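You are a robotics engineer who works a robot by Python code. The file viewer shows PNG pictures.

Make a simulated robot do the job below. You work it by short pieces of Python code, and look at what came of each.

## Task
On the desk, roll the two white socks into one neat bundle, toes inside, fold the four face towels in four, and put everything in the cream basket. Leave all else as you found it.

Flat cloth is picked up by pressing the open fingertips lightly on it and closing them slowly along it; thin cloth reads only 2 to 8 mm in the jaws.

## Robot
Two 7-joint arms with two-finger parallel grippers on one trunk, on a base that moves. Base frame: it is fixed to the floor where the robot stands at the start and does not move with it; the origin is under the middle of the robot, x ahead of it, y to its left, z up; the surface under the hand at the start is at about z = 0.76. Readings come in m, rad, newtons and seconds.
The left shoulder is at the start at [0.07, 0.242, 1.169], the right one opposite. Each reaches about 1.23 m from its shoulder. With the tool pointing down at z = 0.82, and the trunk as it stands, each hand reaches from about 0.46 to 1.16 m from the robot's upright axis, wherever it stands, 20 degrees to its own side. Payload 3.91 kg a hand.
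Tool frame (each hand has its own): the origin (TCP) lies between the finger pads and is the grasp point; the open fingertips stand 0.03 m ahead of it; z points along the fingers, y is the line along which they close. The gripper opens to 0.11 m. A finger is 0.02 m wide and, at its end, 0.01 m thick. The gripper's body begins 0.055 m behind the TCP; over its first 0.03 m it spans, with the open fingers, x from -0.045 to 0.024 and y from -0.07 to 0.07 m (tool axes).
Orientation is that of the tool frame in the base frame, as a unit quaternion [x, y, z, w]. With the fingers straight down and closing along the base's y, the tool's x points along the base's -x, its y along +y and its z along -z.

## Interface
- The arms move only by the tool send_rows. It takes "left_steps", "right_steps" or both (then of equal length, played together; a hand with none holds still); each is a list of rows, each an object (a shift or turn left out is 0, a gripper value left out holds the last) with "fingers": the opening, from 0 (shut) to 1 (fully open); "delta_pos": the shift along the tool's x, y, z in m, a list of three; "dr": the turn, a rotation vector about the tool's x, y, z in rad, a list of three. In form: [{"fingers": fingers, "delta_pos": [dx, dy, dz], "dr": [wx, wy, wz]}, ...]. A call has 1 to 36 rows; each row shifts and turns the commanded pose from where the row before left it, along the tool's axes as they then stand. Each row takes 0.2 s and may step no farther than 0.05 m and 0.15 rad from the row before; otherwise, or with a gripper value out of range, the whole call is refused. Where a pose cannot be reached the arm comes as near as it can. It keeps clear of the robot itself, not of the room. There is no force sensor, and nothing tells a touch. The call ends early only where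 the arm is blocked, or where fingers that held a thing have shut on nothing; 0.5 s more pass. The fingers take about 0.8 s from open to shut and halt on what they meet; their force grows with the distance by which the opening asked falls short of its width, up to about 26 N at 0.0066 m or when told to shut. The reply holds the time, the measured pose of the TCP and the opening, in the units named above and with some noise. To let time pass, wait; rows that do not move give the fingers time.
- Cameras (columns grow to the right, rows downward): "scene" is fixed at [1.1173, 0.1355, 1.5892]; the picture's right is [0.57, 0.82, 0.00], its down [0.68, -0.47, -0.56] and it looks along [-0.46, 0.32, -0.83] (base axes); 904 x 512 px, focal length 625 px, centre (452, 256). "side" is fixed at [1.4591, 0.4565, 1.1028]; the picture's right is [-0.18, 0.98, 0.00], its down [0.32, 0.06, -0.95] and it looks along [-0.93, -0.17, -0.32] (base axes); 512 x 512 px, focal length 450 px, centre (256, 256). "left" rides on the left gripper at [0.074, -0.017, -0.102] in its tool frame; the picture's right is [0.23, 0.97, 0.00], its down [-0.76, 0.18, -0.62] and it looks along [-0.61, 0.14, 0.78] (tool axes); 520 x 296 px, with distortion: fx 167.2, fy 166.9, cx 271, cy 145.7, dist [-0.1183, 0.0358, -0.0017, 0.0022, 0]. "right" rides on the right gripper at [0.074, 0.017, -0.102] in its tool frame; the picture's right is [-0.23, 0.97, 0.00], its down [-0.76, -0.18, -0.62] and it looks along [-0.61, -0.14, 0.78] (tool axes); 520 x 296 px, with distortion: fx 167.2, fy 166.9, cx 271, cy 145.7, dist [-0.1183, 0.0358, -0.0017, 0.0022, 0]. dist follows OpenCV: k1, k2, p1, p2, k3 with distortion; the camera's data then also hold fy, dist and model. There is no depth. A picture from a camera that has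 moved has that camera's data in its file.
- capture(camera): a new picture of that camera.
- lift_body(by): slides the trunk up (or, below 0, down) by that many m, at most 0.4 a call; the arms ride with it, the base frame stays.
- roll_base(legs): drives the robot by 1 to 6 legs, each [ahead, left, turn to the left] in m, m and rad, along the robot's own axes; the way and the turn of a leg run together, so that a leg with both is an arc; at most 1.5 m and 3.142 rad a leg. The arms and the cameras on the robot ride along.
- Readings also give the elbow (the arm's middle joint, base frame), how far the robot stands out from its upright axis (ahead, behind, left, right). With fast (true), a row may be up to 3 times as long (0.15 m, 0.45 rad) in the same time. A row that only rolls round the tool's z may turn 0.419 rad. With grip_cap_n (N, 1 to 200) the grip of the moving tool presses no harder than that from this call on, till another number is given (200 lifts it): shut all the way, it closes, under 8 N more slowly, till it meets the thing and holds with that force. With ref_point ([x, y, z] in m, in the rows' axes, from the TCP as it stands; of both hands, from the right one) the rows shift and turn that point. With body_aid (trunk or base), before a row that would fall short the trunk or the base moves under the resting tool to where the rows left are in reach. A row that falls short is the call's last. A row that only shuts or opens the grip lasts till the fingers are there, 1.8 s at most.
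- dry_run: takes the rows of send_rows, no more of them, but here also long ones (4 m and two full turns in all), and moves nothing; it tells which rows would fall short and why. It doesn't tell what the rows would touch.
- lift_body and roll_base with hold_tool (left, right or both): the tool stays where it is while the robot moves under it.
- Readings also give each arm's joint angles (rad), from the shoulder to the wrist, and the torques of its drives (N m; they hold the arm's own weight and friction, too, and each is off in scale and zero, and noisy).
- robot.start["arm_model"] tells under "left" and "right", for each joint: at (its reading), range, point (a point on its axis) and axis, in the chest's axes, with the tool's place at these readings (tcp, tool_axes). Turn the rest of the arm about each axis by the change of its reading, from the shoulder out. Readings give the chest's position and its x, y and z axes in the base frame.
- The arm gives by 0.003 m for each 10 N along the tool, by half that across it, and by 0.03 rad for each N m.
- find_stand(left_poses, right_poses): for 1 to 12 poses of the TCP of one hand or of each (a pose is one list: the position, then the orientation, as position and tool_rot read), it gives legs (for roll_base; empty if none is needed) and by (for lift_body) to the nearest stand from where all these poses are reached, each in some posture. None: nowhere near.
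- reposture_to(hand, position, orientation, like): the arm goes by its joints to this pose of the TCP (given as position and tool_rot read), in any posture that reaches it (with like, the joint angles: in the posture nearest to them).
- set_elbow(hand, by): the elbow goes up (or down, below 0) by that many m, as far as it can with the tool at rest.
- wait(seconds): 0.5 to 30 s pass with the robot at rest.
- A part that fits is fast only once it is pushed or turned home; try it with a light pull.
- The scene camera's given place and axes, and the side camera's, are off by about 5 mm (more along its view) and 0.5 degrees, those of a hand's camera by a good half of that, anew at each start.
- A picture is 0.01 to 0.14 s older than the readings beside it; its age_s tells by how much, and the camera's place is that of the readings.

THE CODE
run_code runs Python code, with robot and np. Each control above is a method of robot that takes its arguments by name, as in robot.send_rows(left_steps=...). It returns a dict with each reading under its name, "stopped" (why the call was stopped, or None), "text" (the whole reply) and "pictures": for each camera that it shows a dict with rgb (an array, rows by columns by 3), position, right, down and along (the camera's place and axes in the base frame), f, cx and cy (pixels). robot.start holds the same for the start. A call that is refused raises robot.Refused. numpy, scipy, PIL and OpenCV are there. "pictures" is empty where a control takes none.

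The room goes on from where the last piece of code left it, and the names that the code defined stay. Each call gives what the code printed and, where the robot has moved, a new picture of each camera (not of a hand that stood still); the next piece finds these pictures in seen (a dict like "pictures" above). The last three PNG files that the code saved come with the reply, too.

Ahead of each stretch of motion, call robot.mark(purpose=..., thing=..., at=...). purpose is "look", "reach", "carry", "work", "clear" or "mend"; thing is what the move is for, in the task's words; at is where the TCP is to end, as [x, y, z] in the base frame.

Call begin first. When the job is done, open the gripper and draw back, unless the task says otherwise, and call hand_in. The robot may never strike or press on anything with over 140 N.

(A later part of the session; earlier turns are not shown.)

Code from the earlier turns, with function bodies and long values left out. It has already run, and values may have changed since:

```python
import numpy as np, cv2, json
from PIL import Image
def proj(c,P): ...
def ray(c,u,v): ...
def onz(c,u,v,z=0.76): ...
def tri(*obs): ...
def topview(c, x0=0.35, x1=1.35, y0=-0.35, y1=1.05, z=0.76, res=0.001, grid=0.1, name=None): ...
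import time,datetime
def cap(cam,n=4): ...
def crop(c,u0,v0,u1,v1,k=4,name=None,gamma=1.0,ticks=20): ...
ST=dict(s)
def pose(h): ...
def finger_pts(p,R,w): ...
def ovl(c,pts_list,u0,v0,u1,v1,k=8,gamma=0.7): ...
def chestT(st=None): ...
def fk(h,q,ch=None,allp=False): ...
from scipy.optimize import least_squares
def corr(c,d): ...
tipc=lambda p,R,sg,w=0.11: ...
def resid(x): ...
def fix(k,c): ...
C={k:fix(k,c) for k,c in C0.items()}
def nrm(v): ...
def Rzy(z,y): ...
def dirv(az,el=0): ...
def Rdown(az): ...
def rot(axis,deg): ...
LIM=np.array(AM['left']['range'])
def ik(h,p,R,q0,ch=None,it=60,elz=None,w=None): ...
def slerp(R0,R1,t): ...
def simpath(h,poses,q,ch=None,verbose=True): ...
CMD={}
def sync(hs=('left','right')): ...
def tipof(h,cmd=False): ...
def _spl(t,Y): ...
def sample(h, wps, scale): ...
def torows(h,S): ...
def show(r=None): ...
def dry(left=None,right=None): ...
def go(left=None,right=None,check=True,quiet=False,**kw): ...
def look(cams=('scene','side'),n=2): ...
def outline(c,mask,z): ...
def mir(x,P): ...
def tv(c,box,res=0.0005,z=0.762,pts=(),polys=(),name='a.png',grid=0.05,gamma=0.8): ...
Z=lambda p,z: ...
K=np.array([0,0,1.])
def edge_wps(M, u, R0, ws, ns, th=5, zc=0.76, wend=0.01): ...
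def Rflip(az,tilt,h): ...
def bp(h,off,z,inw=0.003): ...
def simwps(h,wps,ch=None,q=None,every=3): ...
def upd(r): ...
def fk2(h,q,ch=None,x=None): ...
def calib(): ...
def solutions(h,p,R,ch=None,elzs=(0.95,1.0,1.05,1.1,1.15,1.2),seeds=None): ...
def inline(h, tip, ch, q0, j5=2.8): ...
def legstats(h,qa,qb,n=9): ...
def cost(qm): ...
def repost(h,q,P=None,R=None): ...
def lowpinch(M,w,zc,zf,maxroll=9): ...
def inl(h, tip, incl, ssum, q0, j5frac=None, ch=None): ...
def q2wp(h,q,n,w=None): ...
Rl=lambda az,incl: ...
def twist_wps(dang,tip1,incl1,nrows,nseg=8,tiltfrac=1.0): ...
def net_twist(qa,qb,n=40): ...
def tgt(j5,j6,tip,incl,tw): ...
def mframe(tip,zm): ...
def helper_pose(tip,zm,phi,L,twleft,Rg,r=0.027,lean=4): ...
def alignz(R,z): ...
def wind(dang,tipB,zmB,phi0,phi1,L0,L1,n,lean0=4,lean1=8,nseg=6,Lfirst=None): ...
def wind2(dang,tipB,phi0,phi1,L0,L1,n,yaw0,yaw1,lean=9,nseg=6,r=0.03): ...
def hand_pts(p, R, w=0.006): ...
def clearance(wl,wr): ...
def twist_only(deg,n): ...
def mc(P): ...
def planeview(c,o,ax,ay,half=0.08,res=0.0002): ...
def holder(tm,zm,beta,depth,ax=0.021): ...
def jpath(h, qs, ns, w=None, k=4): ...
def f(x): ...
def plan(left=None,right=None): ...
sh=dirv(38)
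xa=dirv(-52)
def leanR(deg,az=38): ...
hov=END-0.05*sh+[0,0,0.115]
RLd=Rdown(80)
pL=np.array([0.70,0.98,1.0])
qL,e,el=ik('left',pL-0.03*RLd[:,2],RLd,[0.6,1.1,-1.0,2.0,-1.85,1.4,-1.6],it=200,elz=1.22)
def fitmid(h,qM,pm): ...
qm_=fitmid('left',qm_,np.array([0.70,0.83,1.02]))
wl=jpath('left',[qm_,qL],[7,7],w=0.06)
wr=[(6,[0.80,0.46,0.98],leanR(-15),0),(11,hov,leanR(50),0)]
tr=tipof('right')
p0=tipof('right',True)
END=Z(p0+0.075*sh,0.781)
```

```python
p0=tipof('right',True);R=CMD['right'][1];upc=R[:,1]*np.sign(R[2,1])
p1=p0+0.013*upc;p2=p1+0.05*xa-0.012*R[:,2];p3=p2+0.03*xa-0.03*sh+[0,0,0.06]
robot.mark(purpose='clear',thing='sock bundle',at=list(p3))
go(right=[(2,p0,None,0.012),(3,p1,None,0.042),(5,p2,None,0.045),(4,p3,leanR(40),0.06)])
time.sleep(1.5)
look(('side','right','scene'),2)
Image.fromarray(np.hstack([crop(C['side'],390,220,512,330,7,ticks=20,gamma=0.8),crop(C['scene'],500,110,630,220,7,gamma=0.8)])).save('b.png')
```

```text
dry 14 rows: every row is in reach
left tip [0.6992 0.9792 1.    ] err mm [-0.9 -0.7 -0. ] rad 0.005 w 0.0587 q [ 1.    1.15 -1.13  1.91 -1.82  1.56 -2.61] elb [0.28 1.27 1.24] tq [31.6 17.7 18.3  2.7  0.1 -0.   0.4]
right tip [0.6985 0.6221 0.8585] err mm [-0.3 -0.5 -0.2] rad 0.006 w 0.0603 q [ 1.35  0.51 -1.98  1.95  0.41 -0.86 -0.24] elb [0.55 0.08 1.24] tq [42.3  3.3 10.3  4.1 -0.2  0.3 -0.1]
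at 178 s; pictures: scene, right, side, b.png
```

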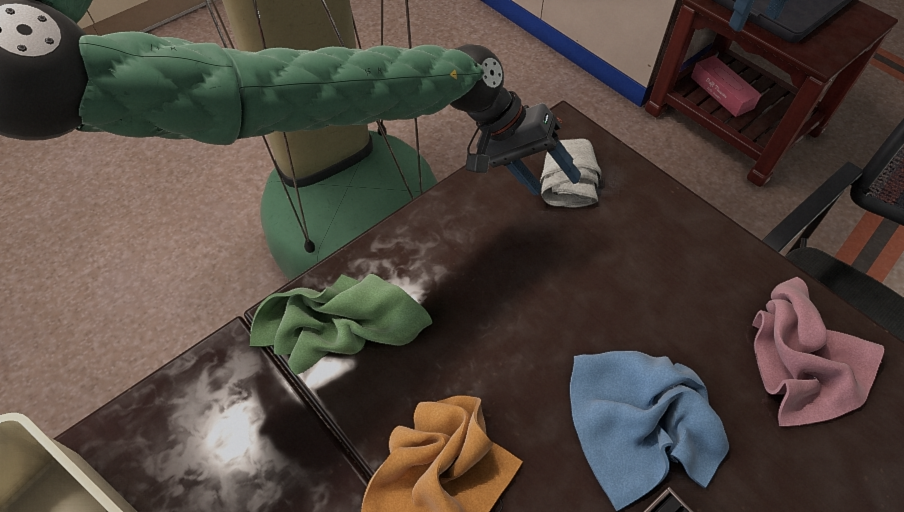

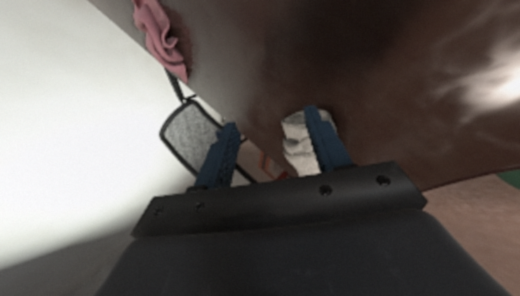

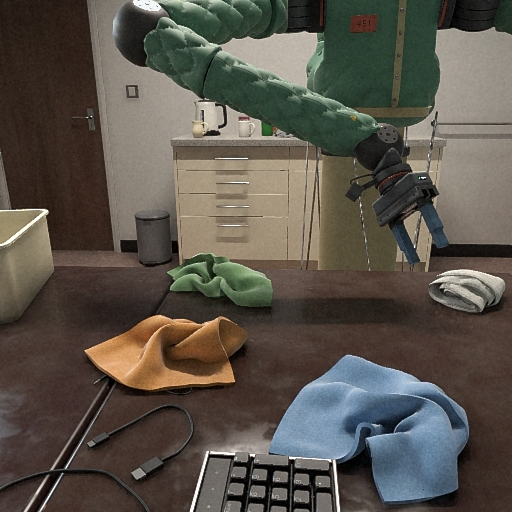

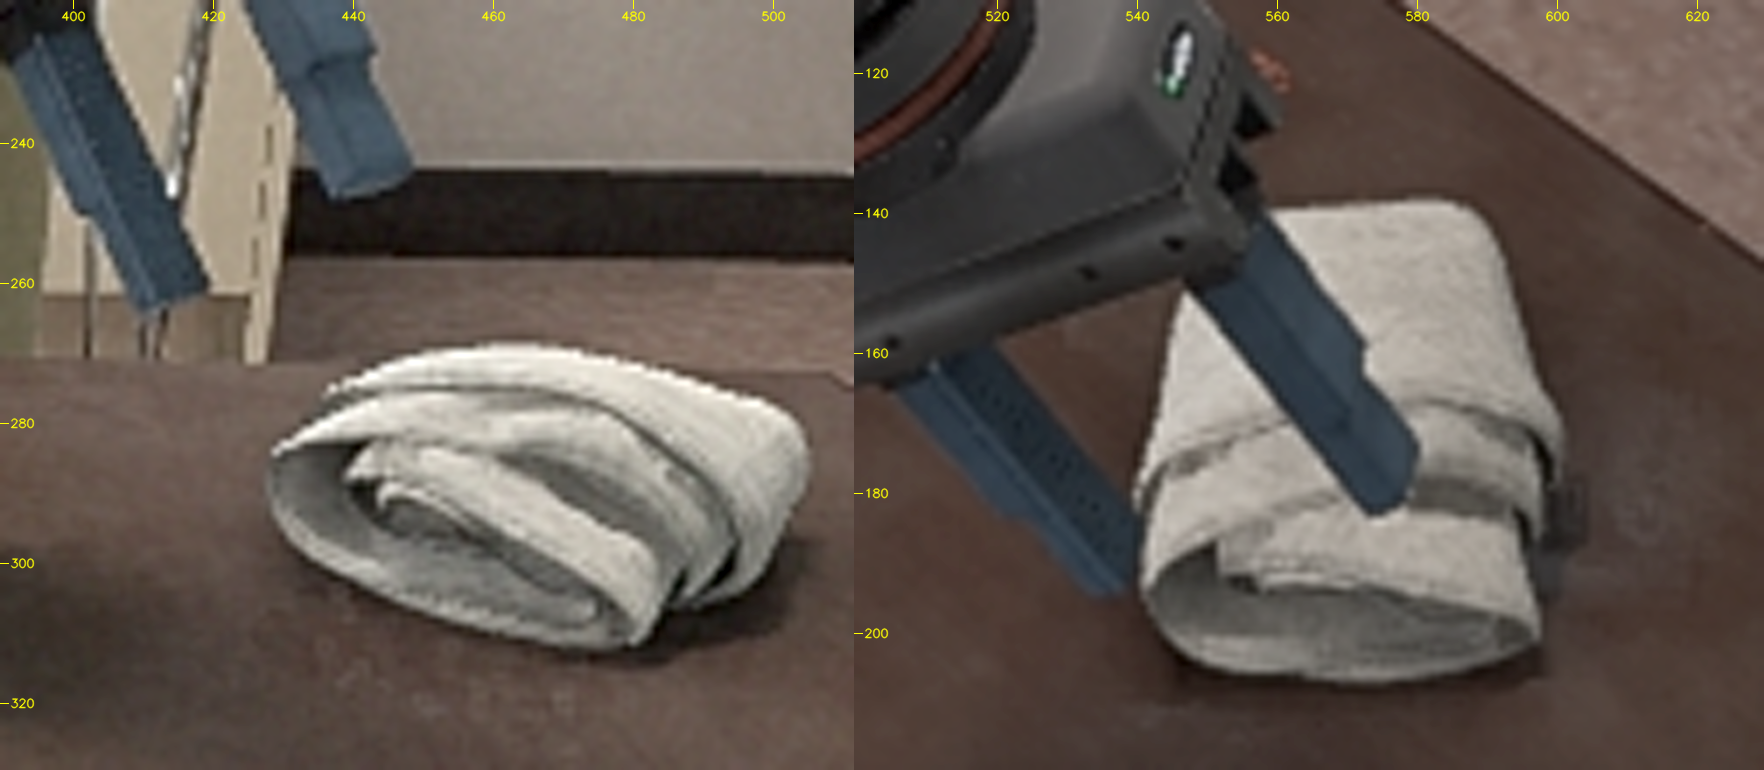

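```python
look(('scene','side'),4);CT=dict(C)
for n,a,b in(('outer -s',(428,287),(541,189)),('outer +s',(480,311),(597,201)),('inner +s',(504,284),(588,140))):
    P,res=tri((C['side'],*a),(C['scene'],*b));print(n,np.round(P,3),np.round([P@sh,P@xa],3),res)
for uv,z in(((575,138),0.795),((555,139),0.795),((570,207),0.76),((575,166),0.80),((570,180),0.795),((570,191),0.785)):
    P=onz(C['scene'],*uv,z);print(uv,np.round(P,3),round(P@xa,3))
a=crop(C['scene'],235,260,445,385,7,ticks=10,gamma=0.7);b=crop(C['side'],155,243,285,318,11,ticks=10,gamma=0.8)
Image.fromarray(a).save('a.png');Image.fromarray(b).save('b.png')
```

```text
outer -s [0.643 0.642 0.779] [ 0.902 -0.11 ] [0.0028 0.0028]
outer +s [0.708 0.715 0.765] [ 0.998 -0.127] [0.0004 0.0004]
inner +s [0.6   0.786 0.776] [ 0.957 -0.25 ] [0.0012 0.0012]
(575, 138) [0.595 0.757 0.795] -0.23
(555, 139) [0.577 0.727 0.795] -0.217
(570, 207) [0.689 0.672 0.76 ] -0.105
(575, 166) [0.648 0.71  0.8  ] -0.161
(570, 180) [0.664 0.687 0.795] -0.133
(570, 191) [0.676 0.678 0.785] -0.118
at 178 s; pictures: a.png, b.png
```

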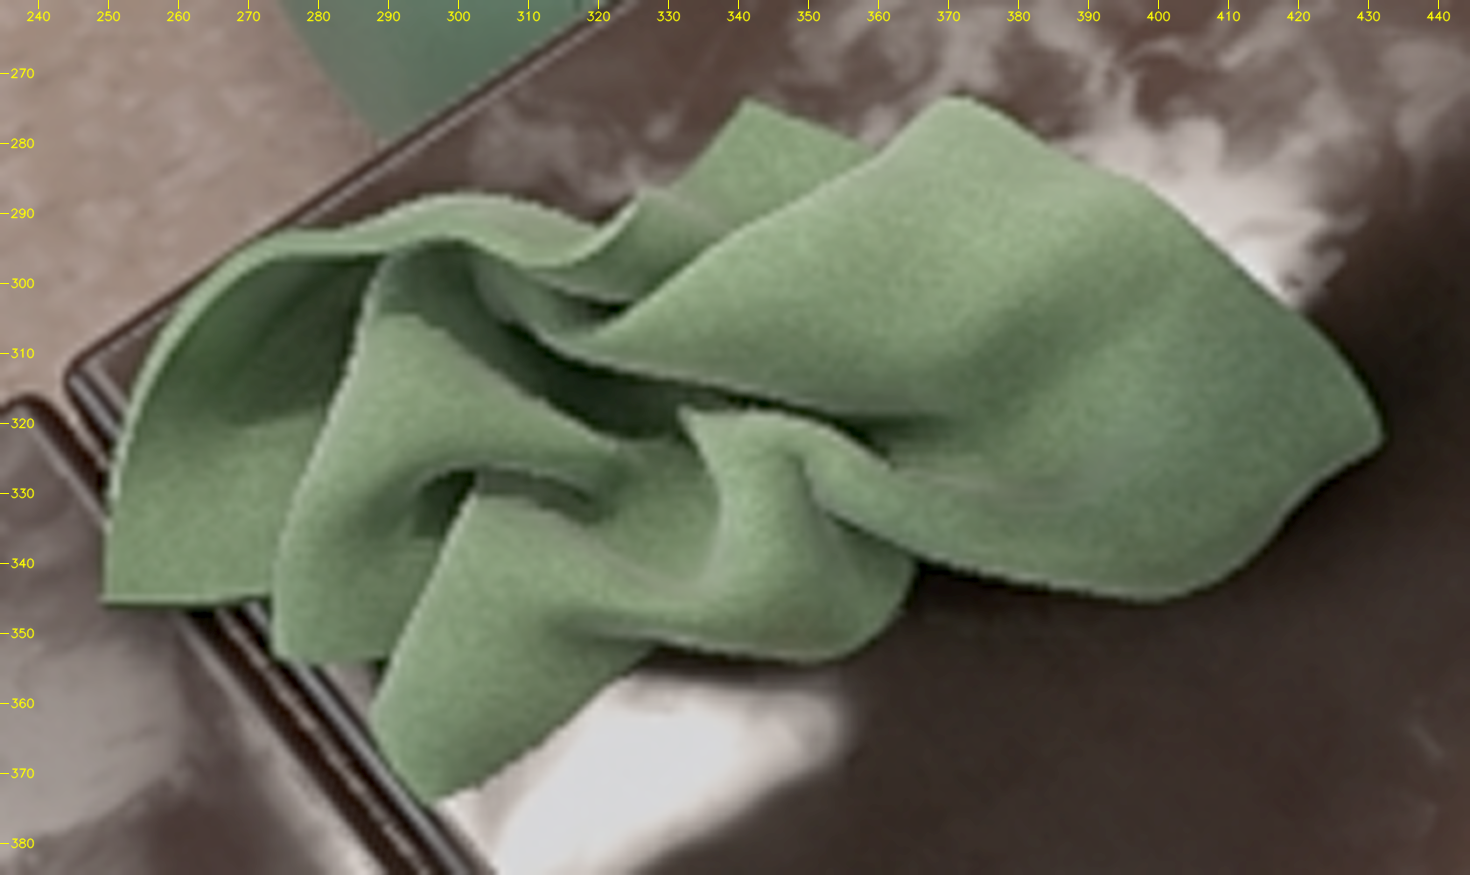

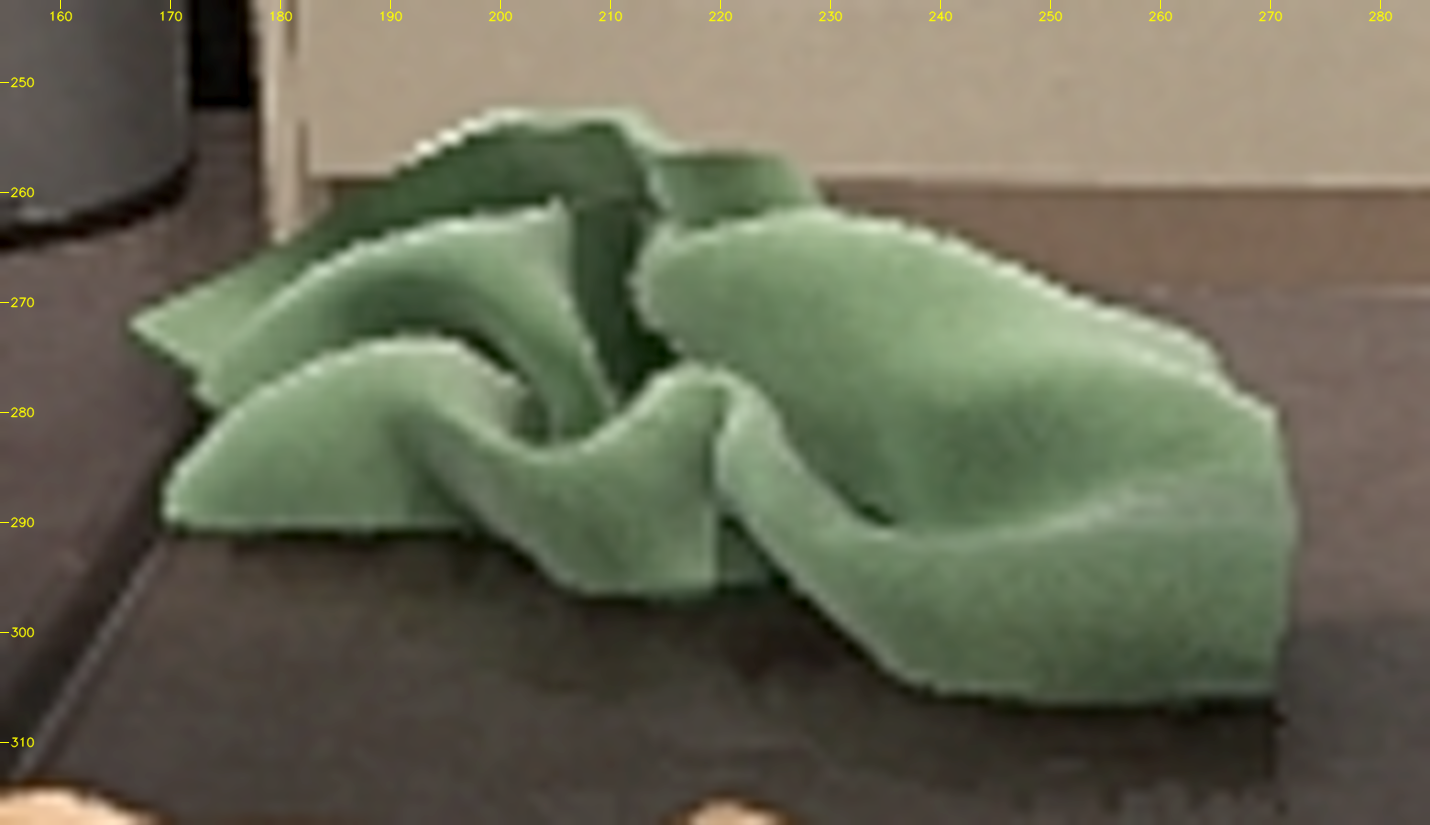

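```python
show()
```

```text
left tip [0.6992 0.9792 1.    ] err mm [-0.9 -0.7 -0. ] rad 0.005 w 0.0587 q [ 1.    1.15 -1.13  1.91 -1.82  1.56 -2.61] elb [0.28 1.27 1.24] tq [31.6 17.7 18.3  2.7  0.1 -0.   0.4]
right tip [0.6985 0.6221 0.8585] err mm [-0.3 -0.5 -0.2] rad 0.006 w 0.0603 q [ 1.35  0.51 -1.98  1.95  0.41 -0.86 -0.24] elb [0.55 0.08 1.24] tq [42.3  3.3 10.3  4.1 -0.2  0.3 -0.1]
at 178 s; pictures: none, as the robot has not moved
```

```python
look(('scene','side'),4)
Image.fromarray(cv2.resize(C['scene']['rgb'],None,fx=1.8,fy=1.8,interpolation=cv2.INTER_CUBIC)).save('a.png')
Image.fromarray(cv2.resize(C['side']['rgb'],None,fx=2,fy=2,interpolation=cv2.INTER_CUBIC)).save('b.png')
tv(C['scene'],(0.45,1.3,-0.2,1.0),res=0.001,name='c.png')
print(LIM)
```

```text
[[-1.15192  2.96706]
 [-0.40143  2.56563]
 [-2.56563  2.56563]
 [ 0.03491  2.51327]
 [-2.86234  2.86234]
 [-2.00713  2.00713]
 [-3.00197  3.00197]]
at 178 s; pictures: a.png, b.png, c.png
```

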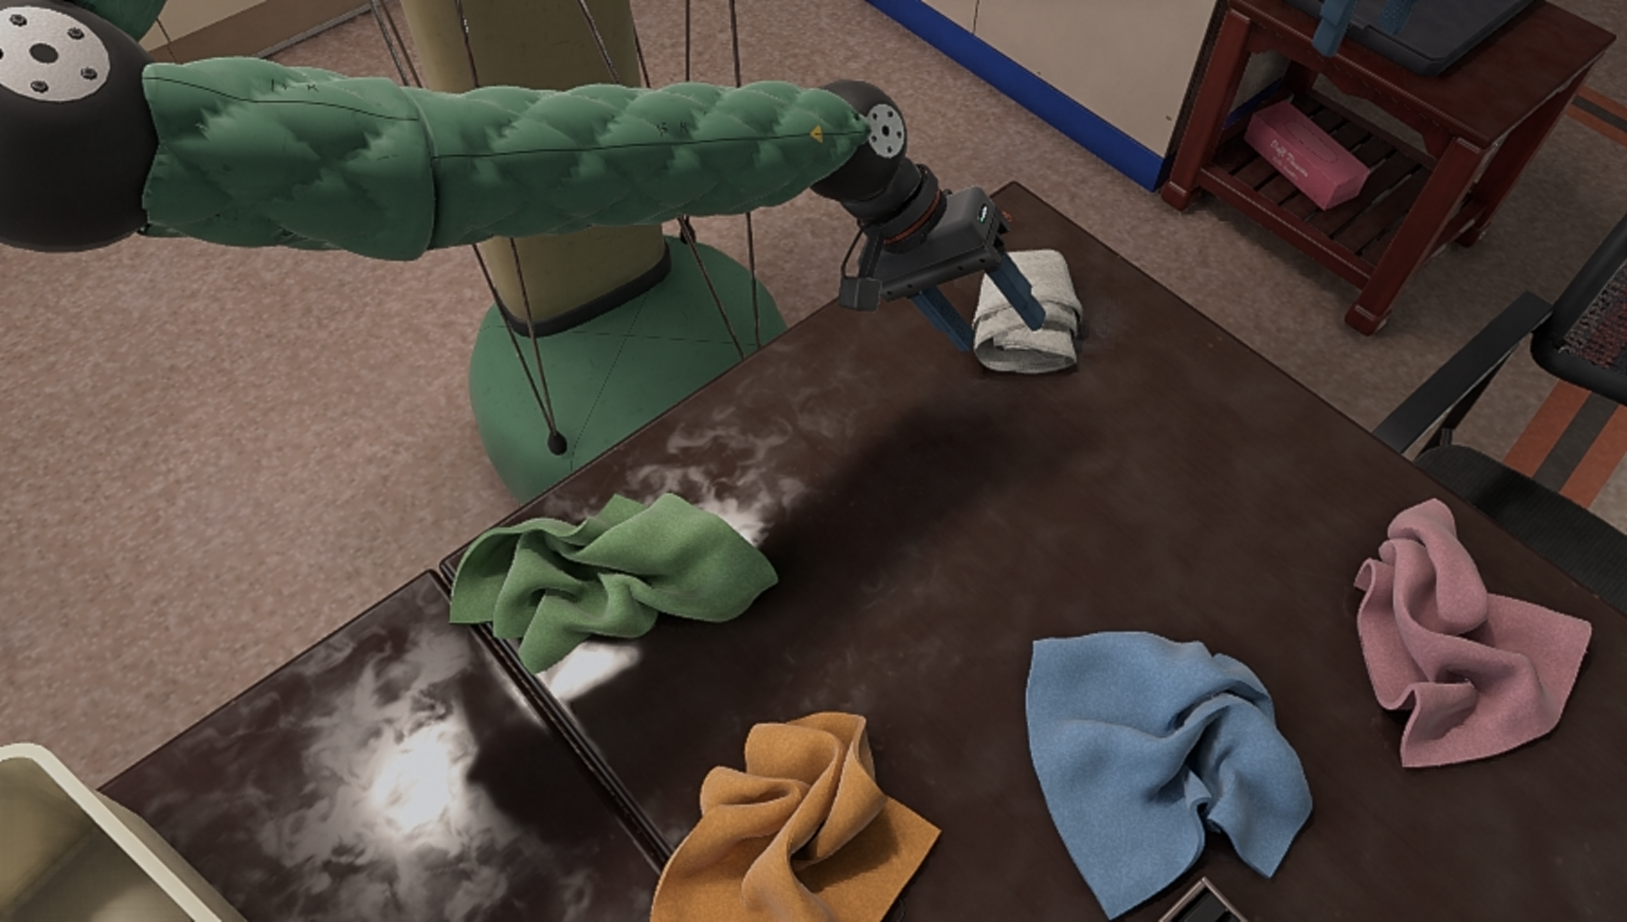

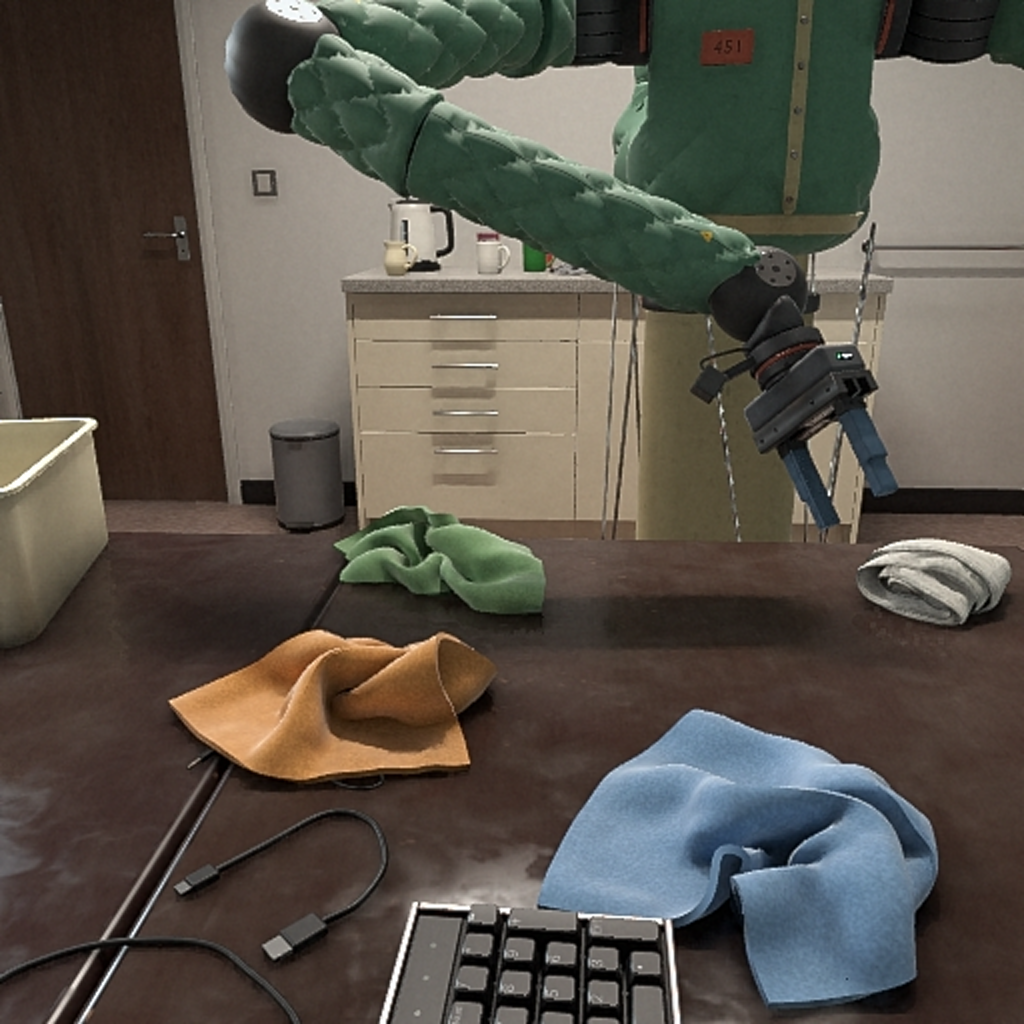

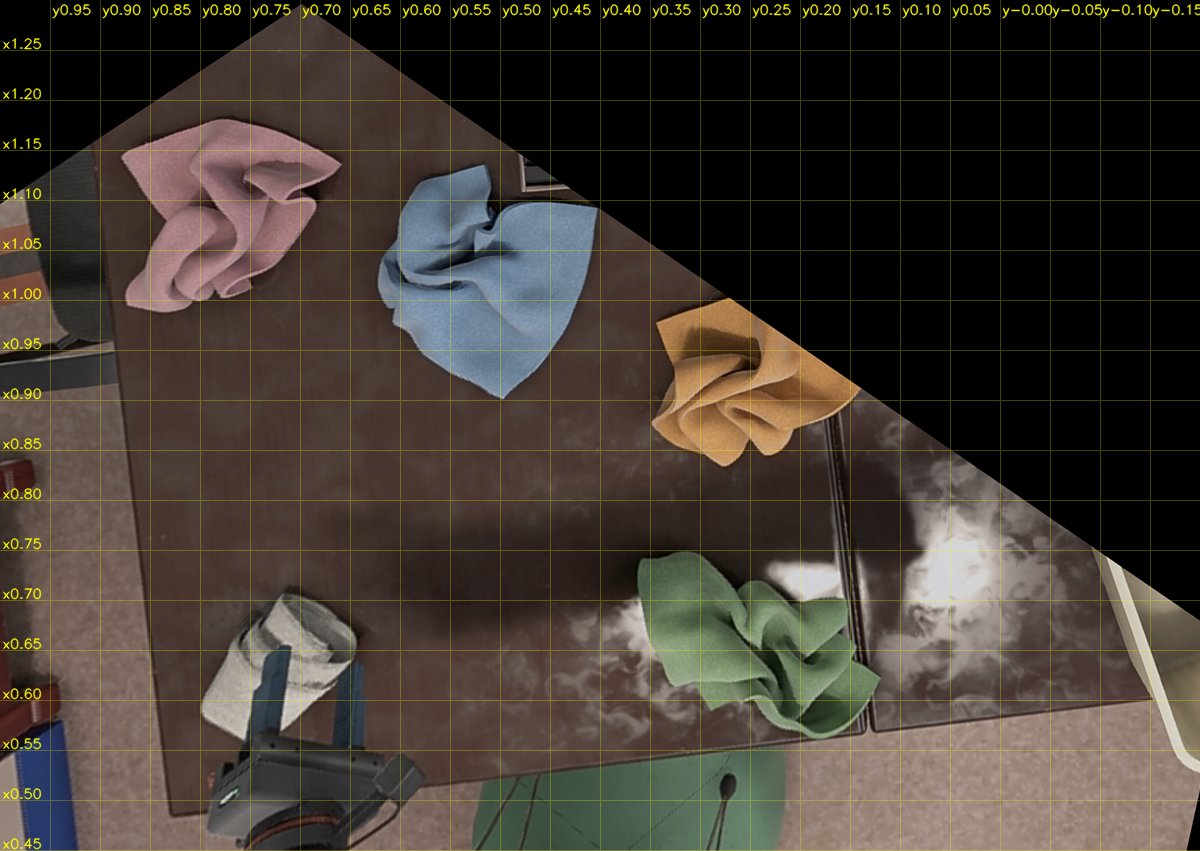

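```python
look(('scene','side'),8)
a=crop(C['scene'],235,260,445,385,k=7,gamma=0.75)
b=crop(C['side'],160,245,280,315,k=12,gamma=0.75)
Image.fromarray(a).save('a.png');Image.fromarray(b).save('b.png')
look(('right','left'),4)
Image.fromarray(np.vstack([cv2.resize(C[k]['rgb'],None,fx=2,fy=2,interpolation=cv2.INTER_CUBIC) for k in('right','left')])).save('c.png')
```

```text
at 178 s; pictures: a.png, b.png, c.png
```

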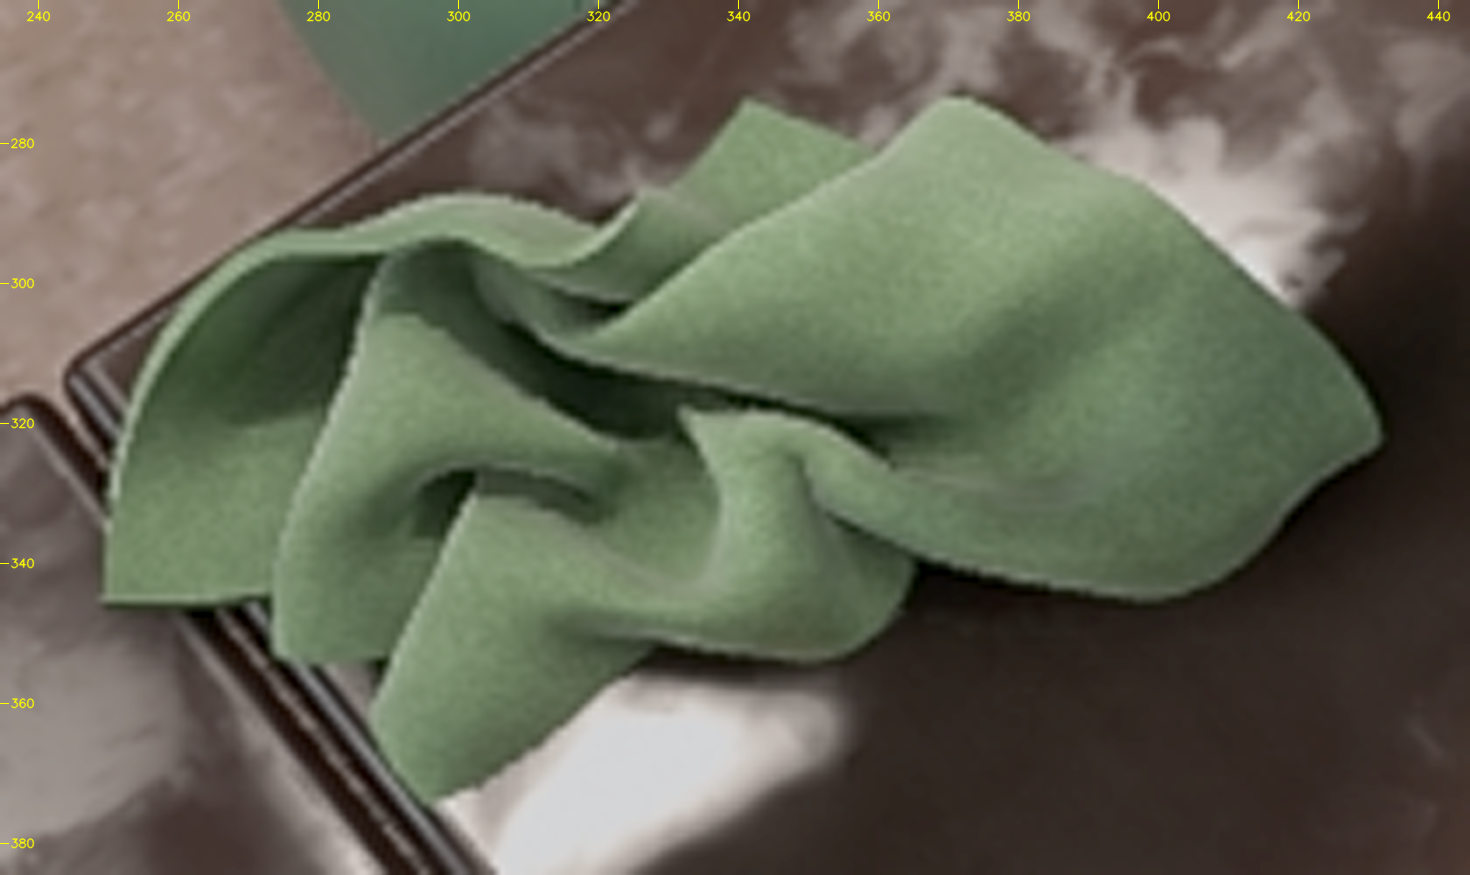

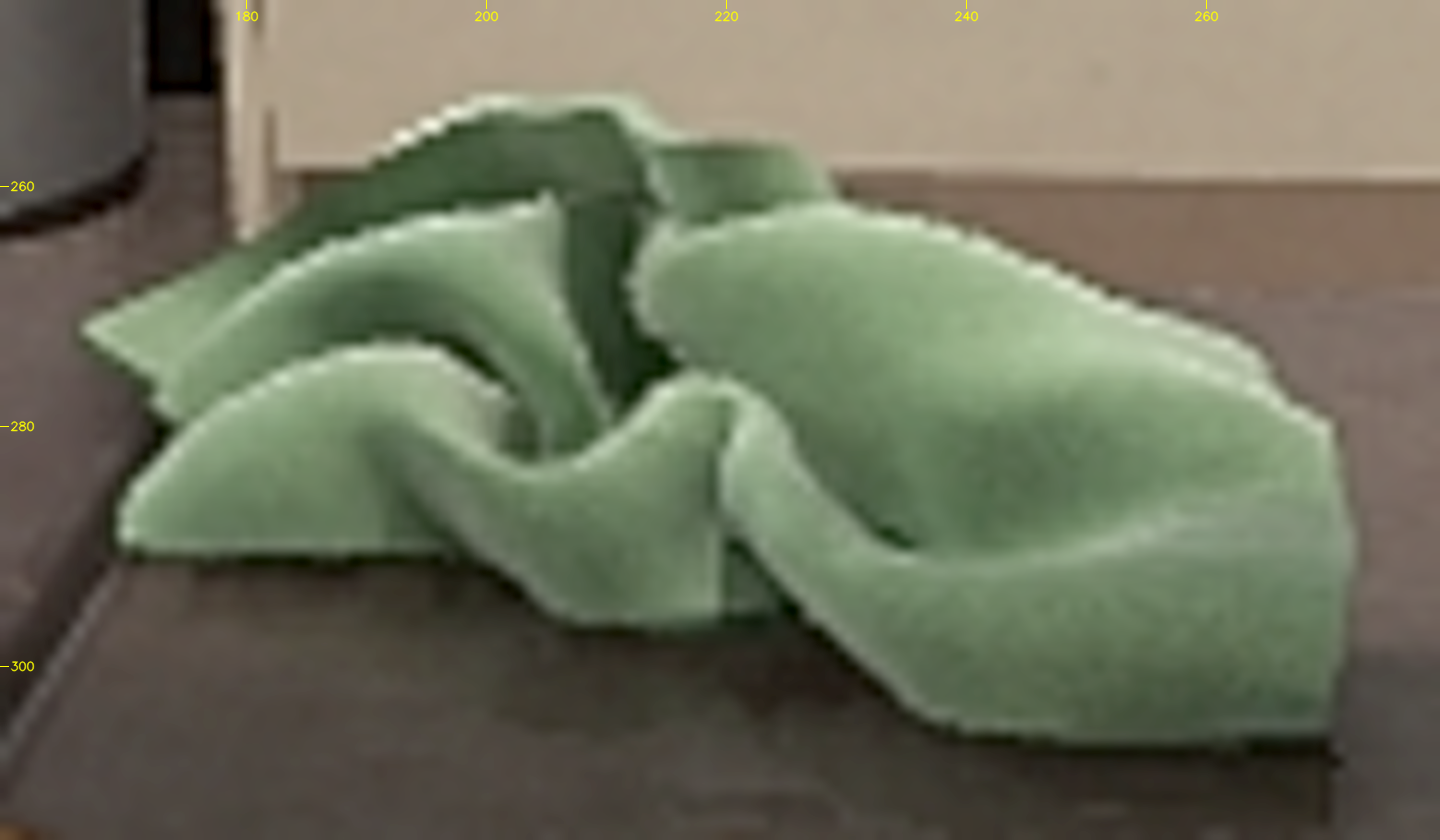

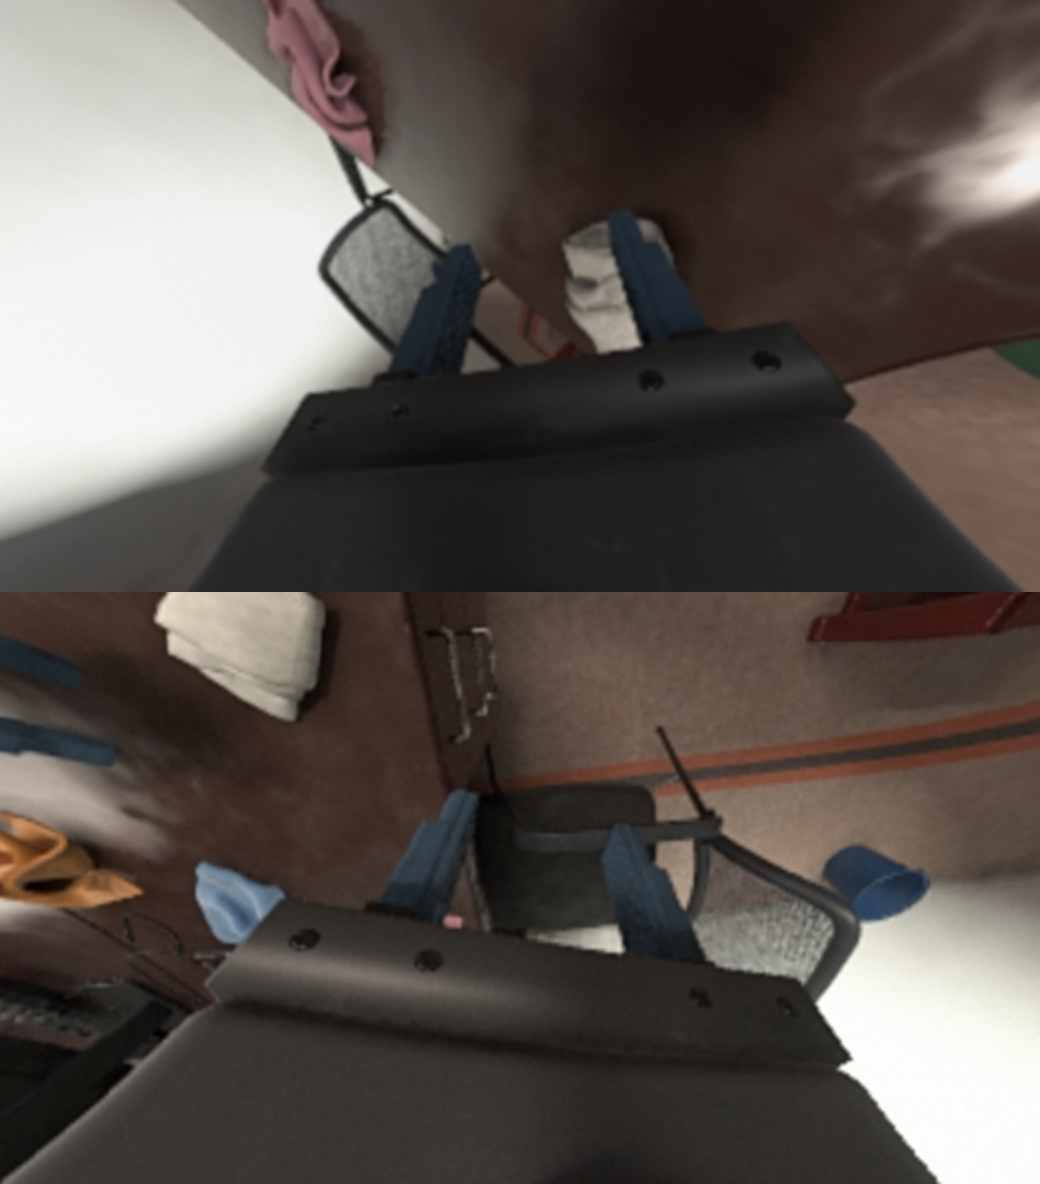

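```python
a=crop(C['scene'],560,340,740,512,k=6,gamma=0.8)
b=crop(C['side'],260,345,480,512,k=5,gamma=0.8)
H=max(a.shape[0],b.shape[0])
pad=lambda im,H:np.vstack([im,np.zeros((H-im.shape[0],im.shape[1],3),np.uint8)])
Image.fromarray(np.hstack([pad(a,H),pad(b,H)])).save('a.png')
a=crop(C['scene'],350,385,535,512,k=6,gamma=0.8)
b=crop(C['side'],75,305,260,405,k=6,gamma=0.8)
H=max(a.shape[0],b.shape[0])
Image.fromarray(np.hstack([pad(a,H),pad(b,H)])).save('b.png')
crop(C['scene'],740,265,900,440,k=6,gamma=0.8,name='c.png')
print(tri((C['scene'],249.3,345.5),(C['side'],166.2,272)))
print(tri((C['scene'],296,374),(C['side'],169.3,290)))
for uv in[(432,322),(412,340),(420,331),(400,345)]:
    print(uv,tri((C['scene'],*uv),(C['side'],270.5,305.5)),tri((C['scene'],*uv),(C['side'],272,290)))
print(ST.keys())
print({k:ST[k] for k in ST if 'stand' in k or 'base' in k or 'reach' in k})
```

```text
(array([0.62657677, 0.11971751, 0.76832839]), array([0.0001, 0.0001]))
(array([0.70148918, 0.15467378, 0.7617452 ]), array([0.0011, 0.0011]))
(432, 322) (array([0.74190788, 0.35797222, 0.76339681]), array([0.0012, 0.0012])) (array([0.75335204, 0.35587703, 0.79505296]), array([0.0053, 0.0053]))
(412, 340) (array([0.73676166, 0.33904558, 0.75207563]), array([0.0181, 0.0181])) (array([0.74972827, 0.33753562, 0.78573818]), array([0.0241, 0.0241]))
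(420, 331) (array([0.73610112, 0.34737969, 0.75554888]), array([0.0093, 0.0093])) (array([0.74854627, 0.34559519, 0.78849814]), array([0.0155, 0.0155]))
(400, 345) (array([0.72716872, 0.32968044, 0.74445275]), array([0.0264, 0.0264])) (array([0.74117296, 0.32848523, 0.7793937 ]), array([0.0321, 0.0321]))
dict_keys(['stopped', 'text', 'time', 'left_position', 'left_tool_rot', 'left_grip_width', 'left_joint angles', 'left_joint torques', 'left_elbow', 'right_position', 'right_tool_rot', 'right_grip_width', 'right_joint angles', 'right_joint torques', 'right_elbow', 'trunk travel left (down, up)', 'robot x, y, heading', 'stands out', 'chest position', 'chest axes', 'pictures', 'arm_model', "left joints allow a turn about the tool's z of", "right joints allow a turn about the tool's z of", 'stopped in row 8 (right hand)'])
{'stands out': [0.76, 0.27, 0.82, 0.56]}
at 178 s; pictures: c.png
```

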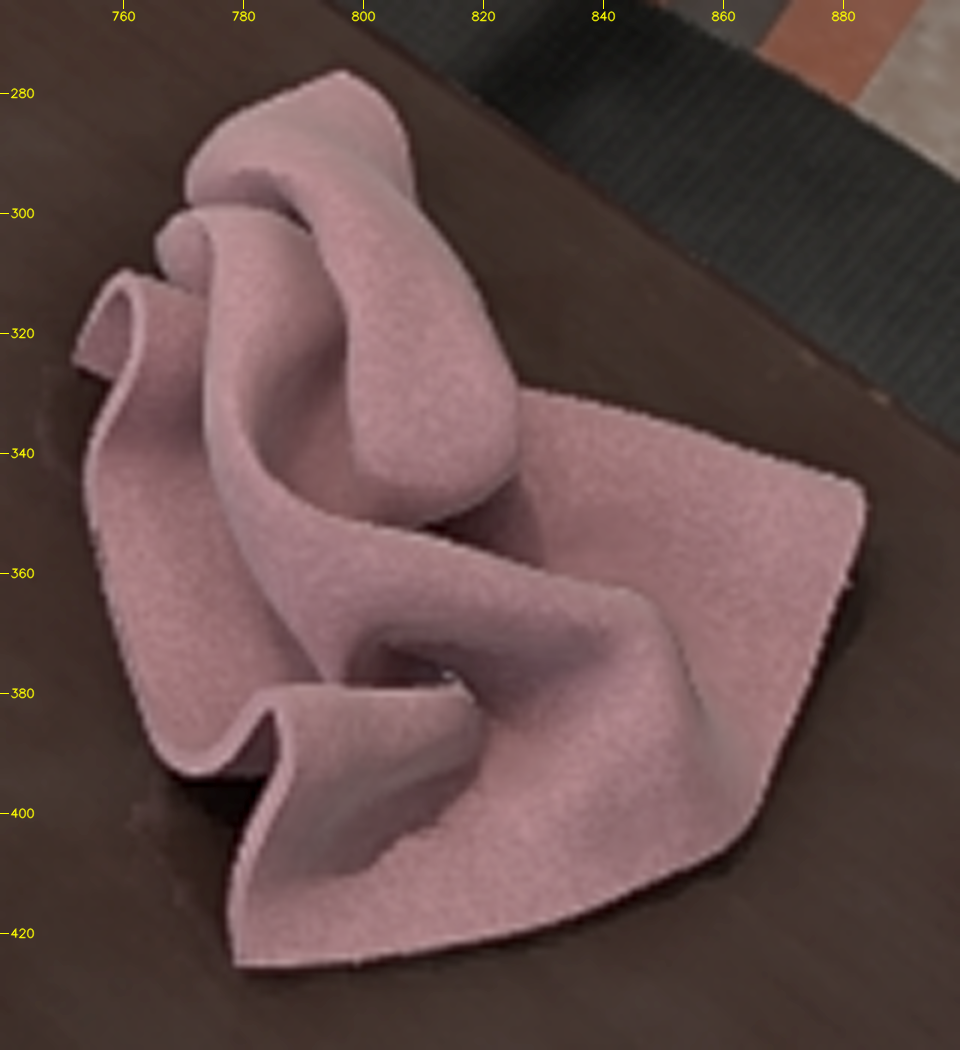

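View a.png

```text
The path a.png is not an absolute path, it should start with `/`. Maybe you meant /a.png?
```

```python
a=crop(C['scene'],560,340,740,512,k=5,gamma=0.8)
b=crop(C['side'],260,345,480,512,k=5,gamma=0.8)
def hst(*ims):
    H=max(i.shape[0] for i in ims)
    return np.hstack([np.vstack([im,np.zeros((H-im.shape[0],im.shape[1],3),np.uint8)]) for im in ims])
Image.fromarray(hst(a,b)).save('blue.png')
a=crop(C['scene'],350,385,535,512,k=5,gamma=0.8)
b=crop(C['side'],75,305,260,405,k=5,gamma=0.8)
Image.fromarray(hst(a,b)).save('orange.png')
import os;print(os.getcwd())
```

```text
/workdir/runs/start0
at 178 s; pictures: blue.png, orange.png
```

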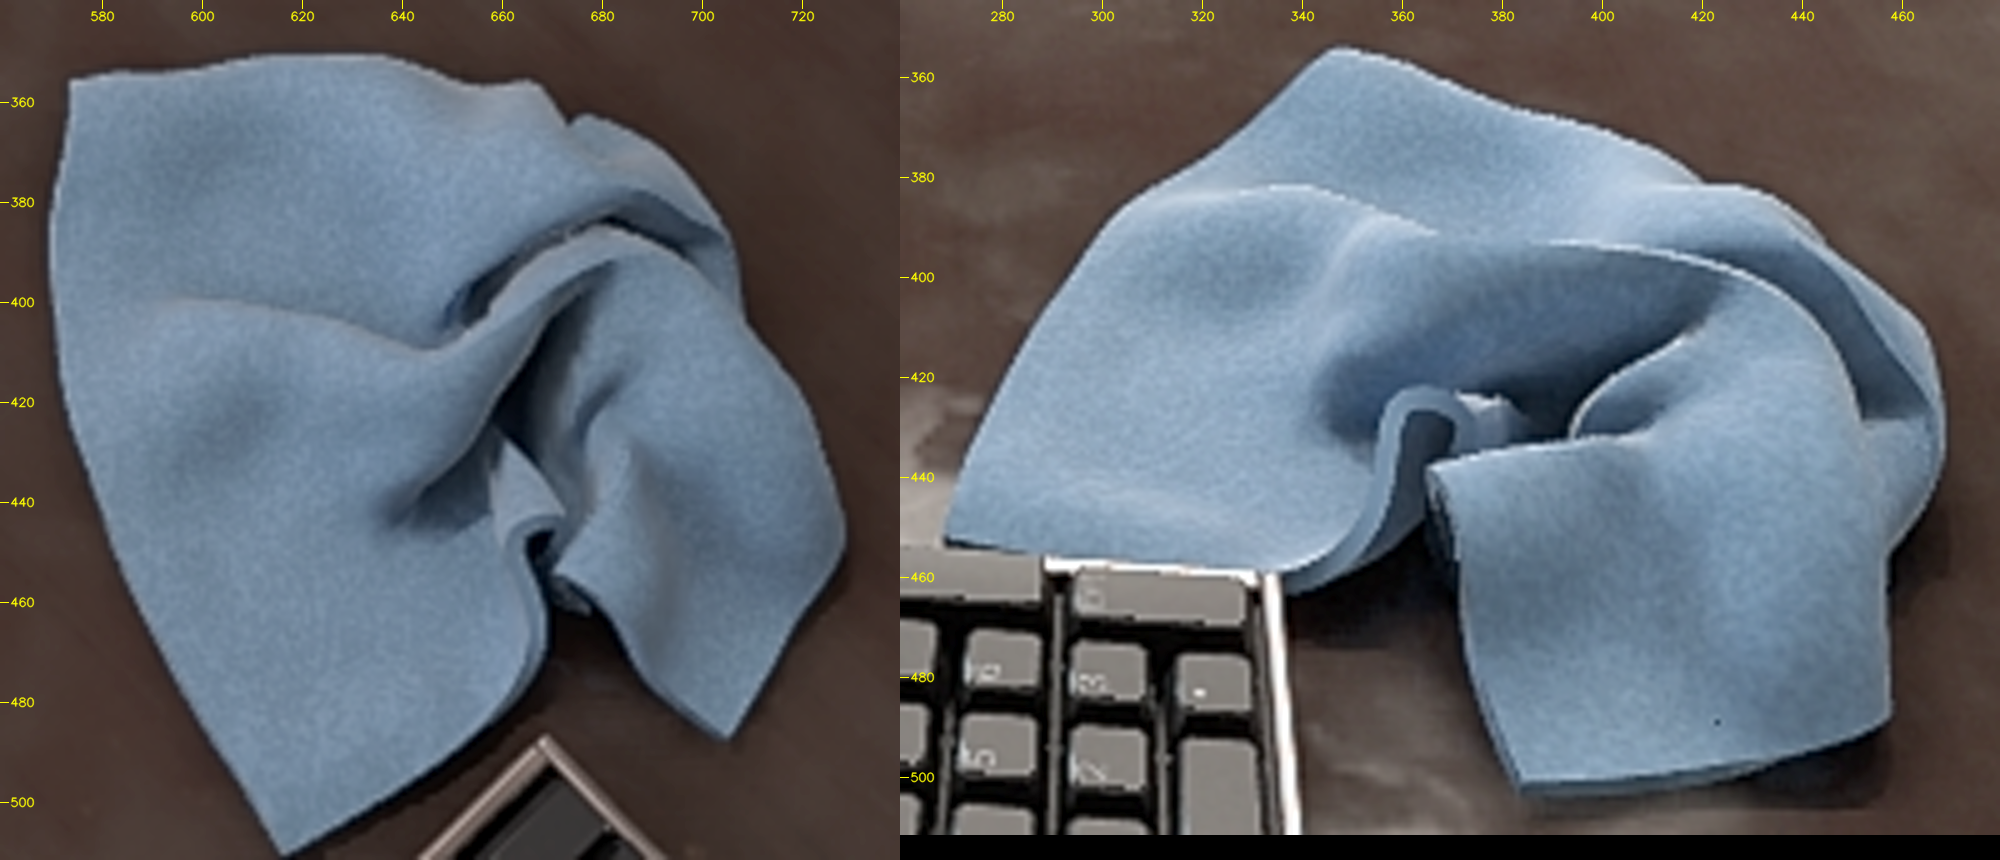

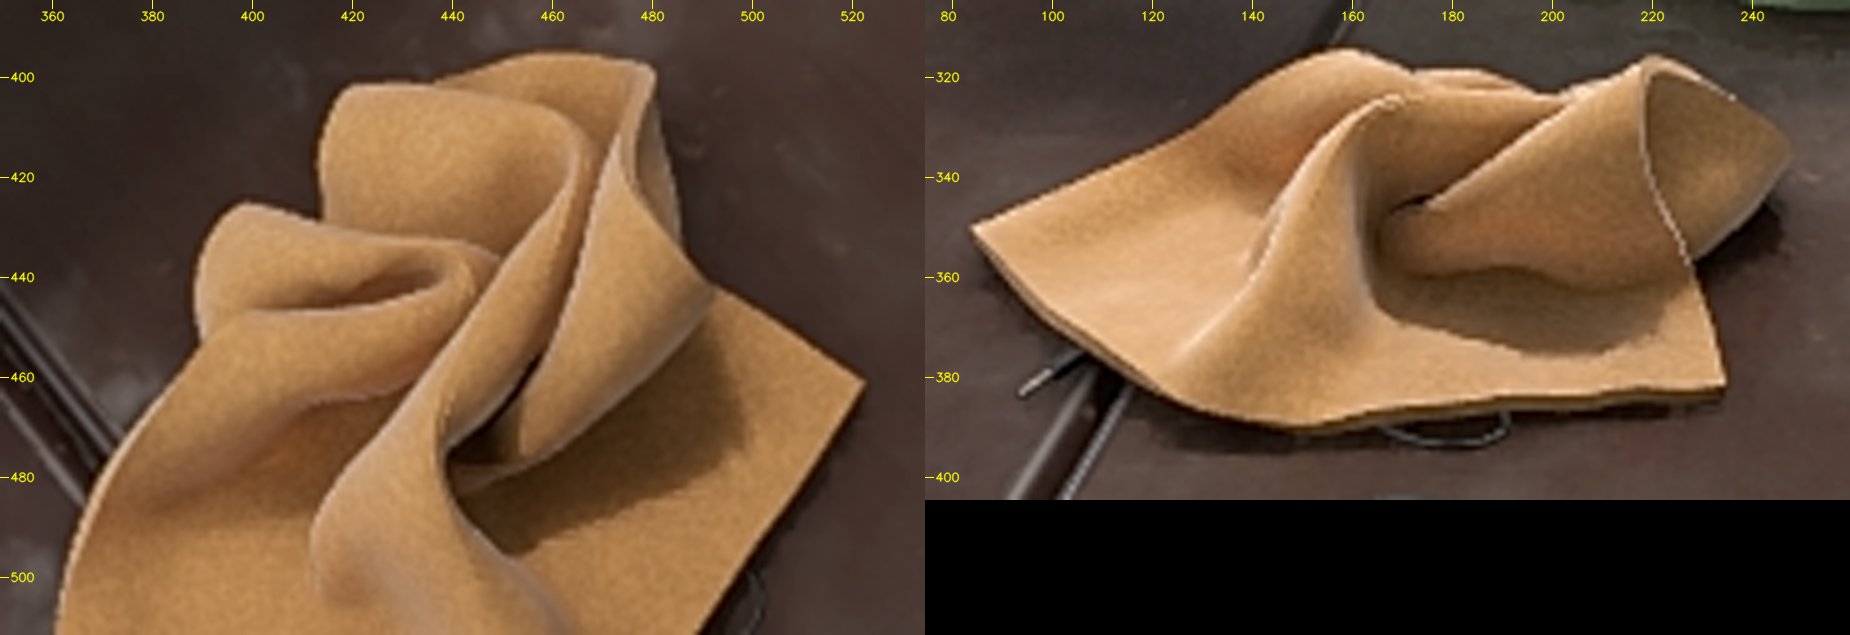

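```python
cs,cd=C['scene'],C['side']
def plen(c,uvs,z=0.762):
    P=np.array([onz(c,u,v,z) for u,v in uvs]);print(np.round(P[:,:2],3).tolist(),'len %.3f'%np.linalg.norm(np.diff(P,axis=0),axis=1).sum());return P
print('blue');plen(cs,[(573.5,355.5),(572.5,368),(569.5,386),(571,410),(576,432),(585,457),(600,485),(616,511)])
print(tri((cs,573.5,355.5),(cd,347.5,353.5)),tri((cs,616,511),(cd,268,452)),tri((cs,705,487.5),(cd,383.5,502)))
print('orange');plen(cd,[(83.5,350),(100,366),(124,382),(150,389),(180,385),(210,382.5),(234.5,381)],0.763)
print(tri((cs,522.5,461),(cd,234.5,381)))
print('pink');plen(cs,[(778.5,425.5),(800,424.5),(830,418.5),(860,406),(866,398),(876,370),(883.5,347)])
for k,P in dict(b1=(0.902,0.497),b2=(1.09,0.405)).items(): print(k,P)
tv(cd,(0.8,1.2,0.05,0.65),res=0.0005,z=0.762,name='a.png')
tv(cs,(0.85,1.22,0.35,0.95),res=0.0005,z=0.762,name='b.png')
```

```text
blue
[[0.901, 0.498], [0.915, 0.484], [0.933, 0.463], [0.961, 0.442], [0.988, 0.427], [1.02, 0.415], [1.058, 0.407], [1.093, 0.403]] len 0.221
(array([0.90554613, 0.48900958, 0.77674401]), array([0.002, 0.002])) (array([1.09222268, 0.40363201, 0.76150226]), array([0.0008, 0.0008])) (array([1.13578438, 0.51578528, 0.76235599]), array([0.0001, 0.0001]))
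orange
[[0.938, 0.11], [0.974, 0.155], [1.003, 0.204], [1.012, 0.243], [0.997, 0.277], [0.986, 0.313], [0.977, 0.344]] len 0.261
(array([0.97807429, 0.34388566, 0.76381591]), array([0.0001, 0.0001]))
pink
[[1.136, 0.658], [1.151, 0.683], [1.169, 0.724], [1.181, 0.773], [1.179, 0.789], [1.161, 0.837], [1.145, 0.878]] len 0.235
b1 (0.902, 0.497)
b2 (1.09, 0.405)
at 178 s; pictures: a.png, b.png
```

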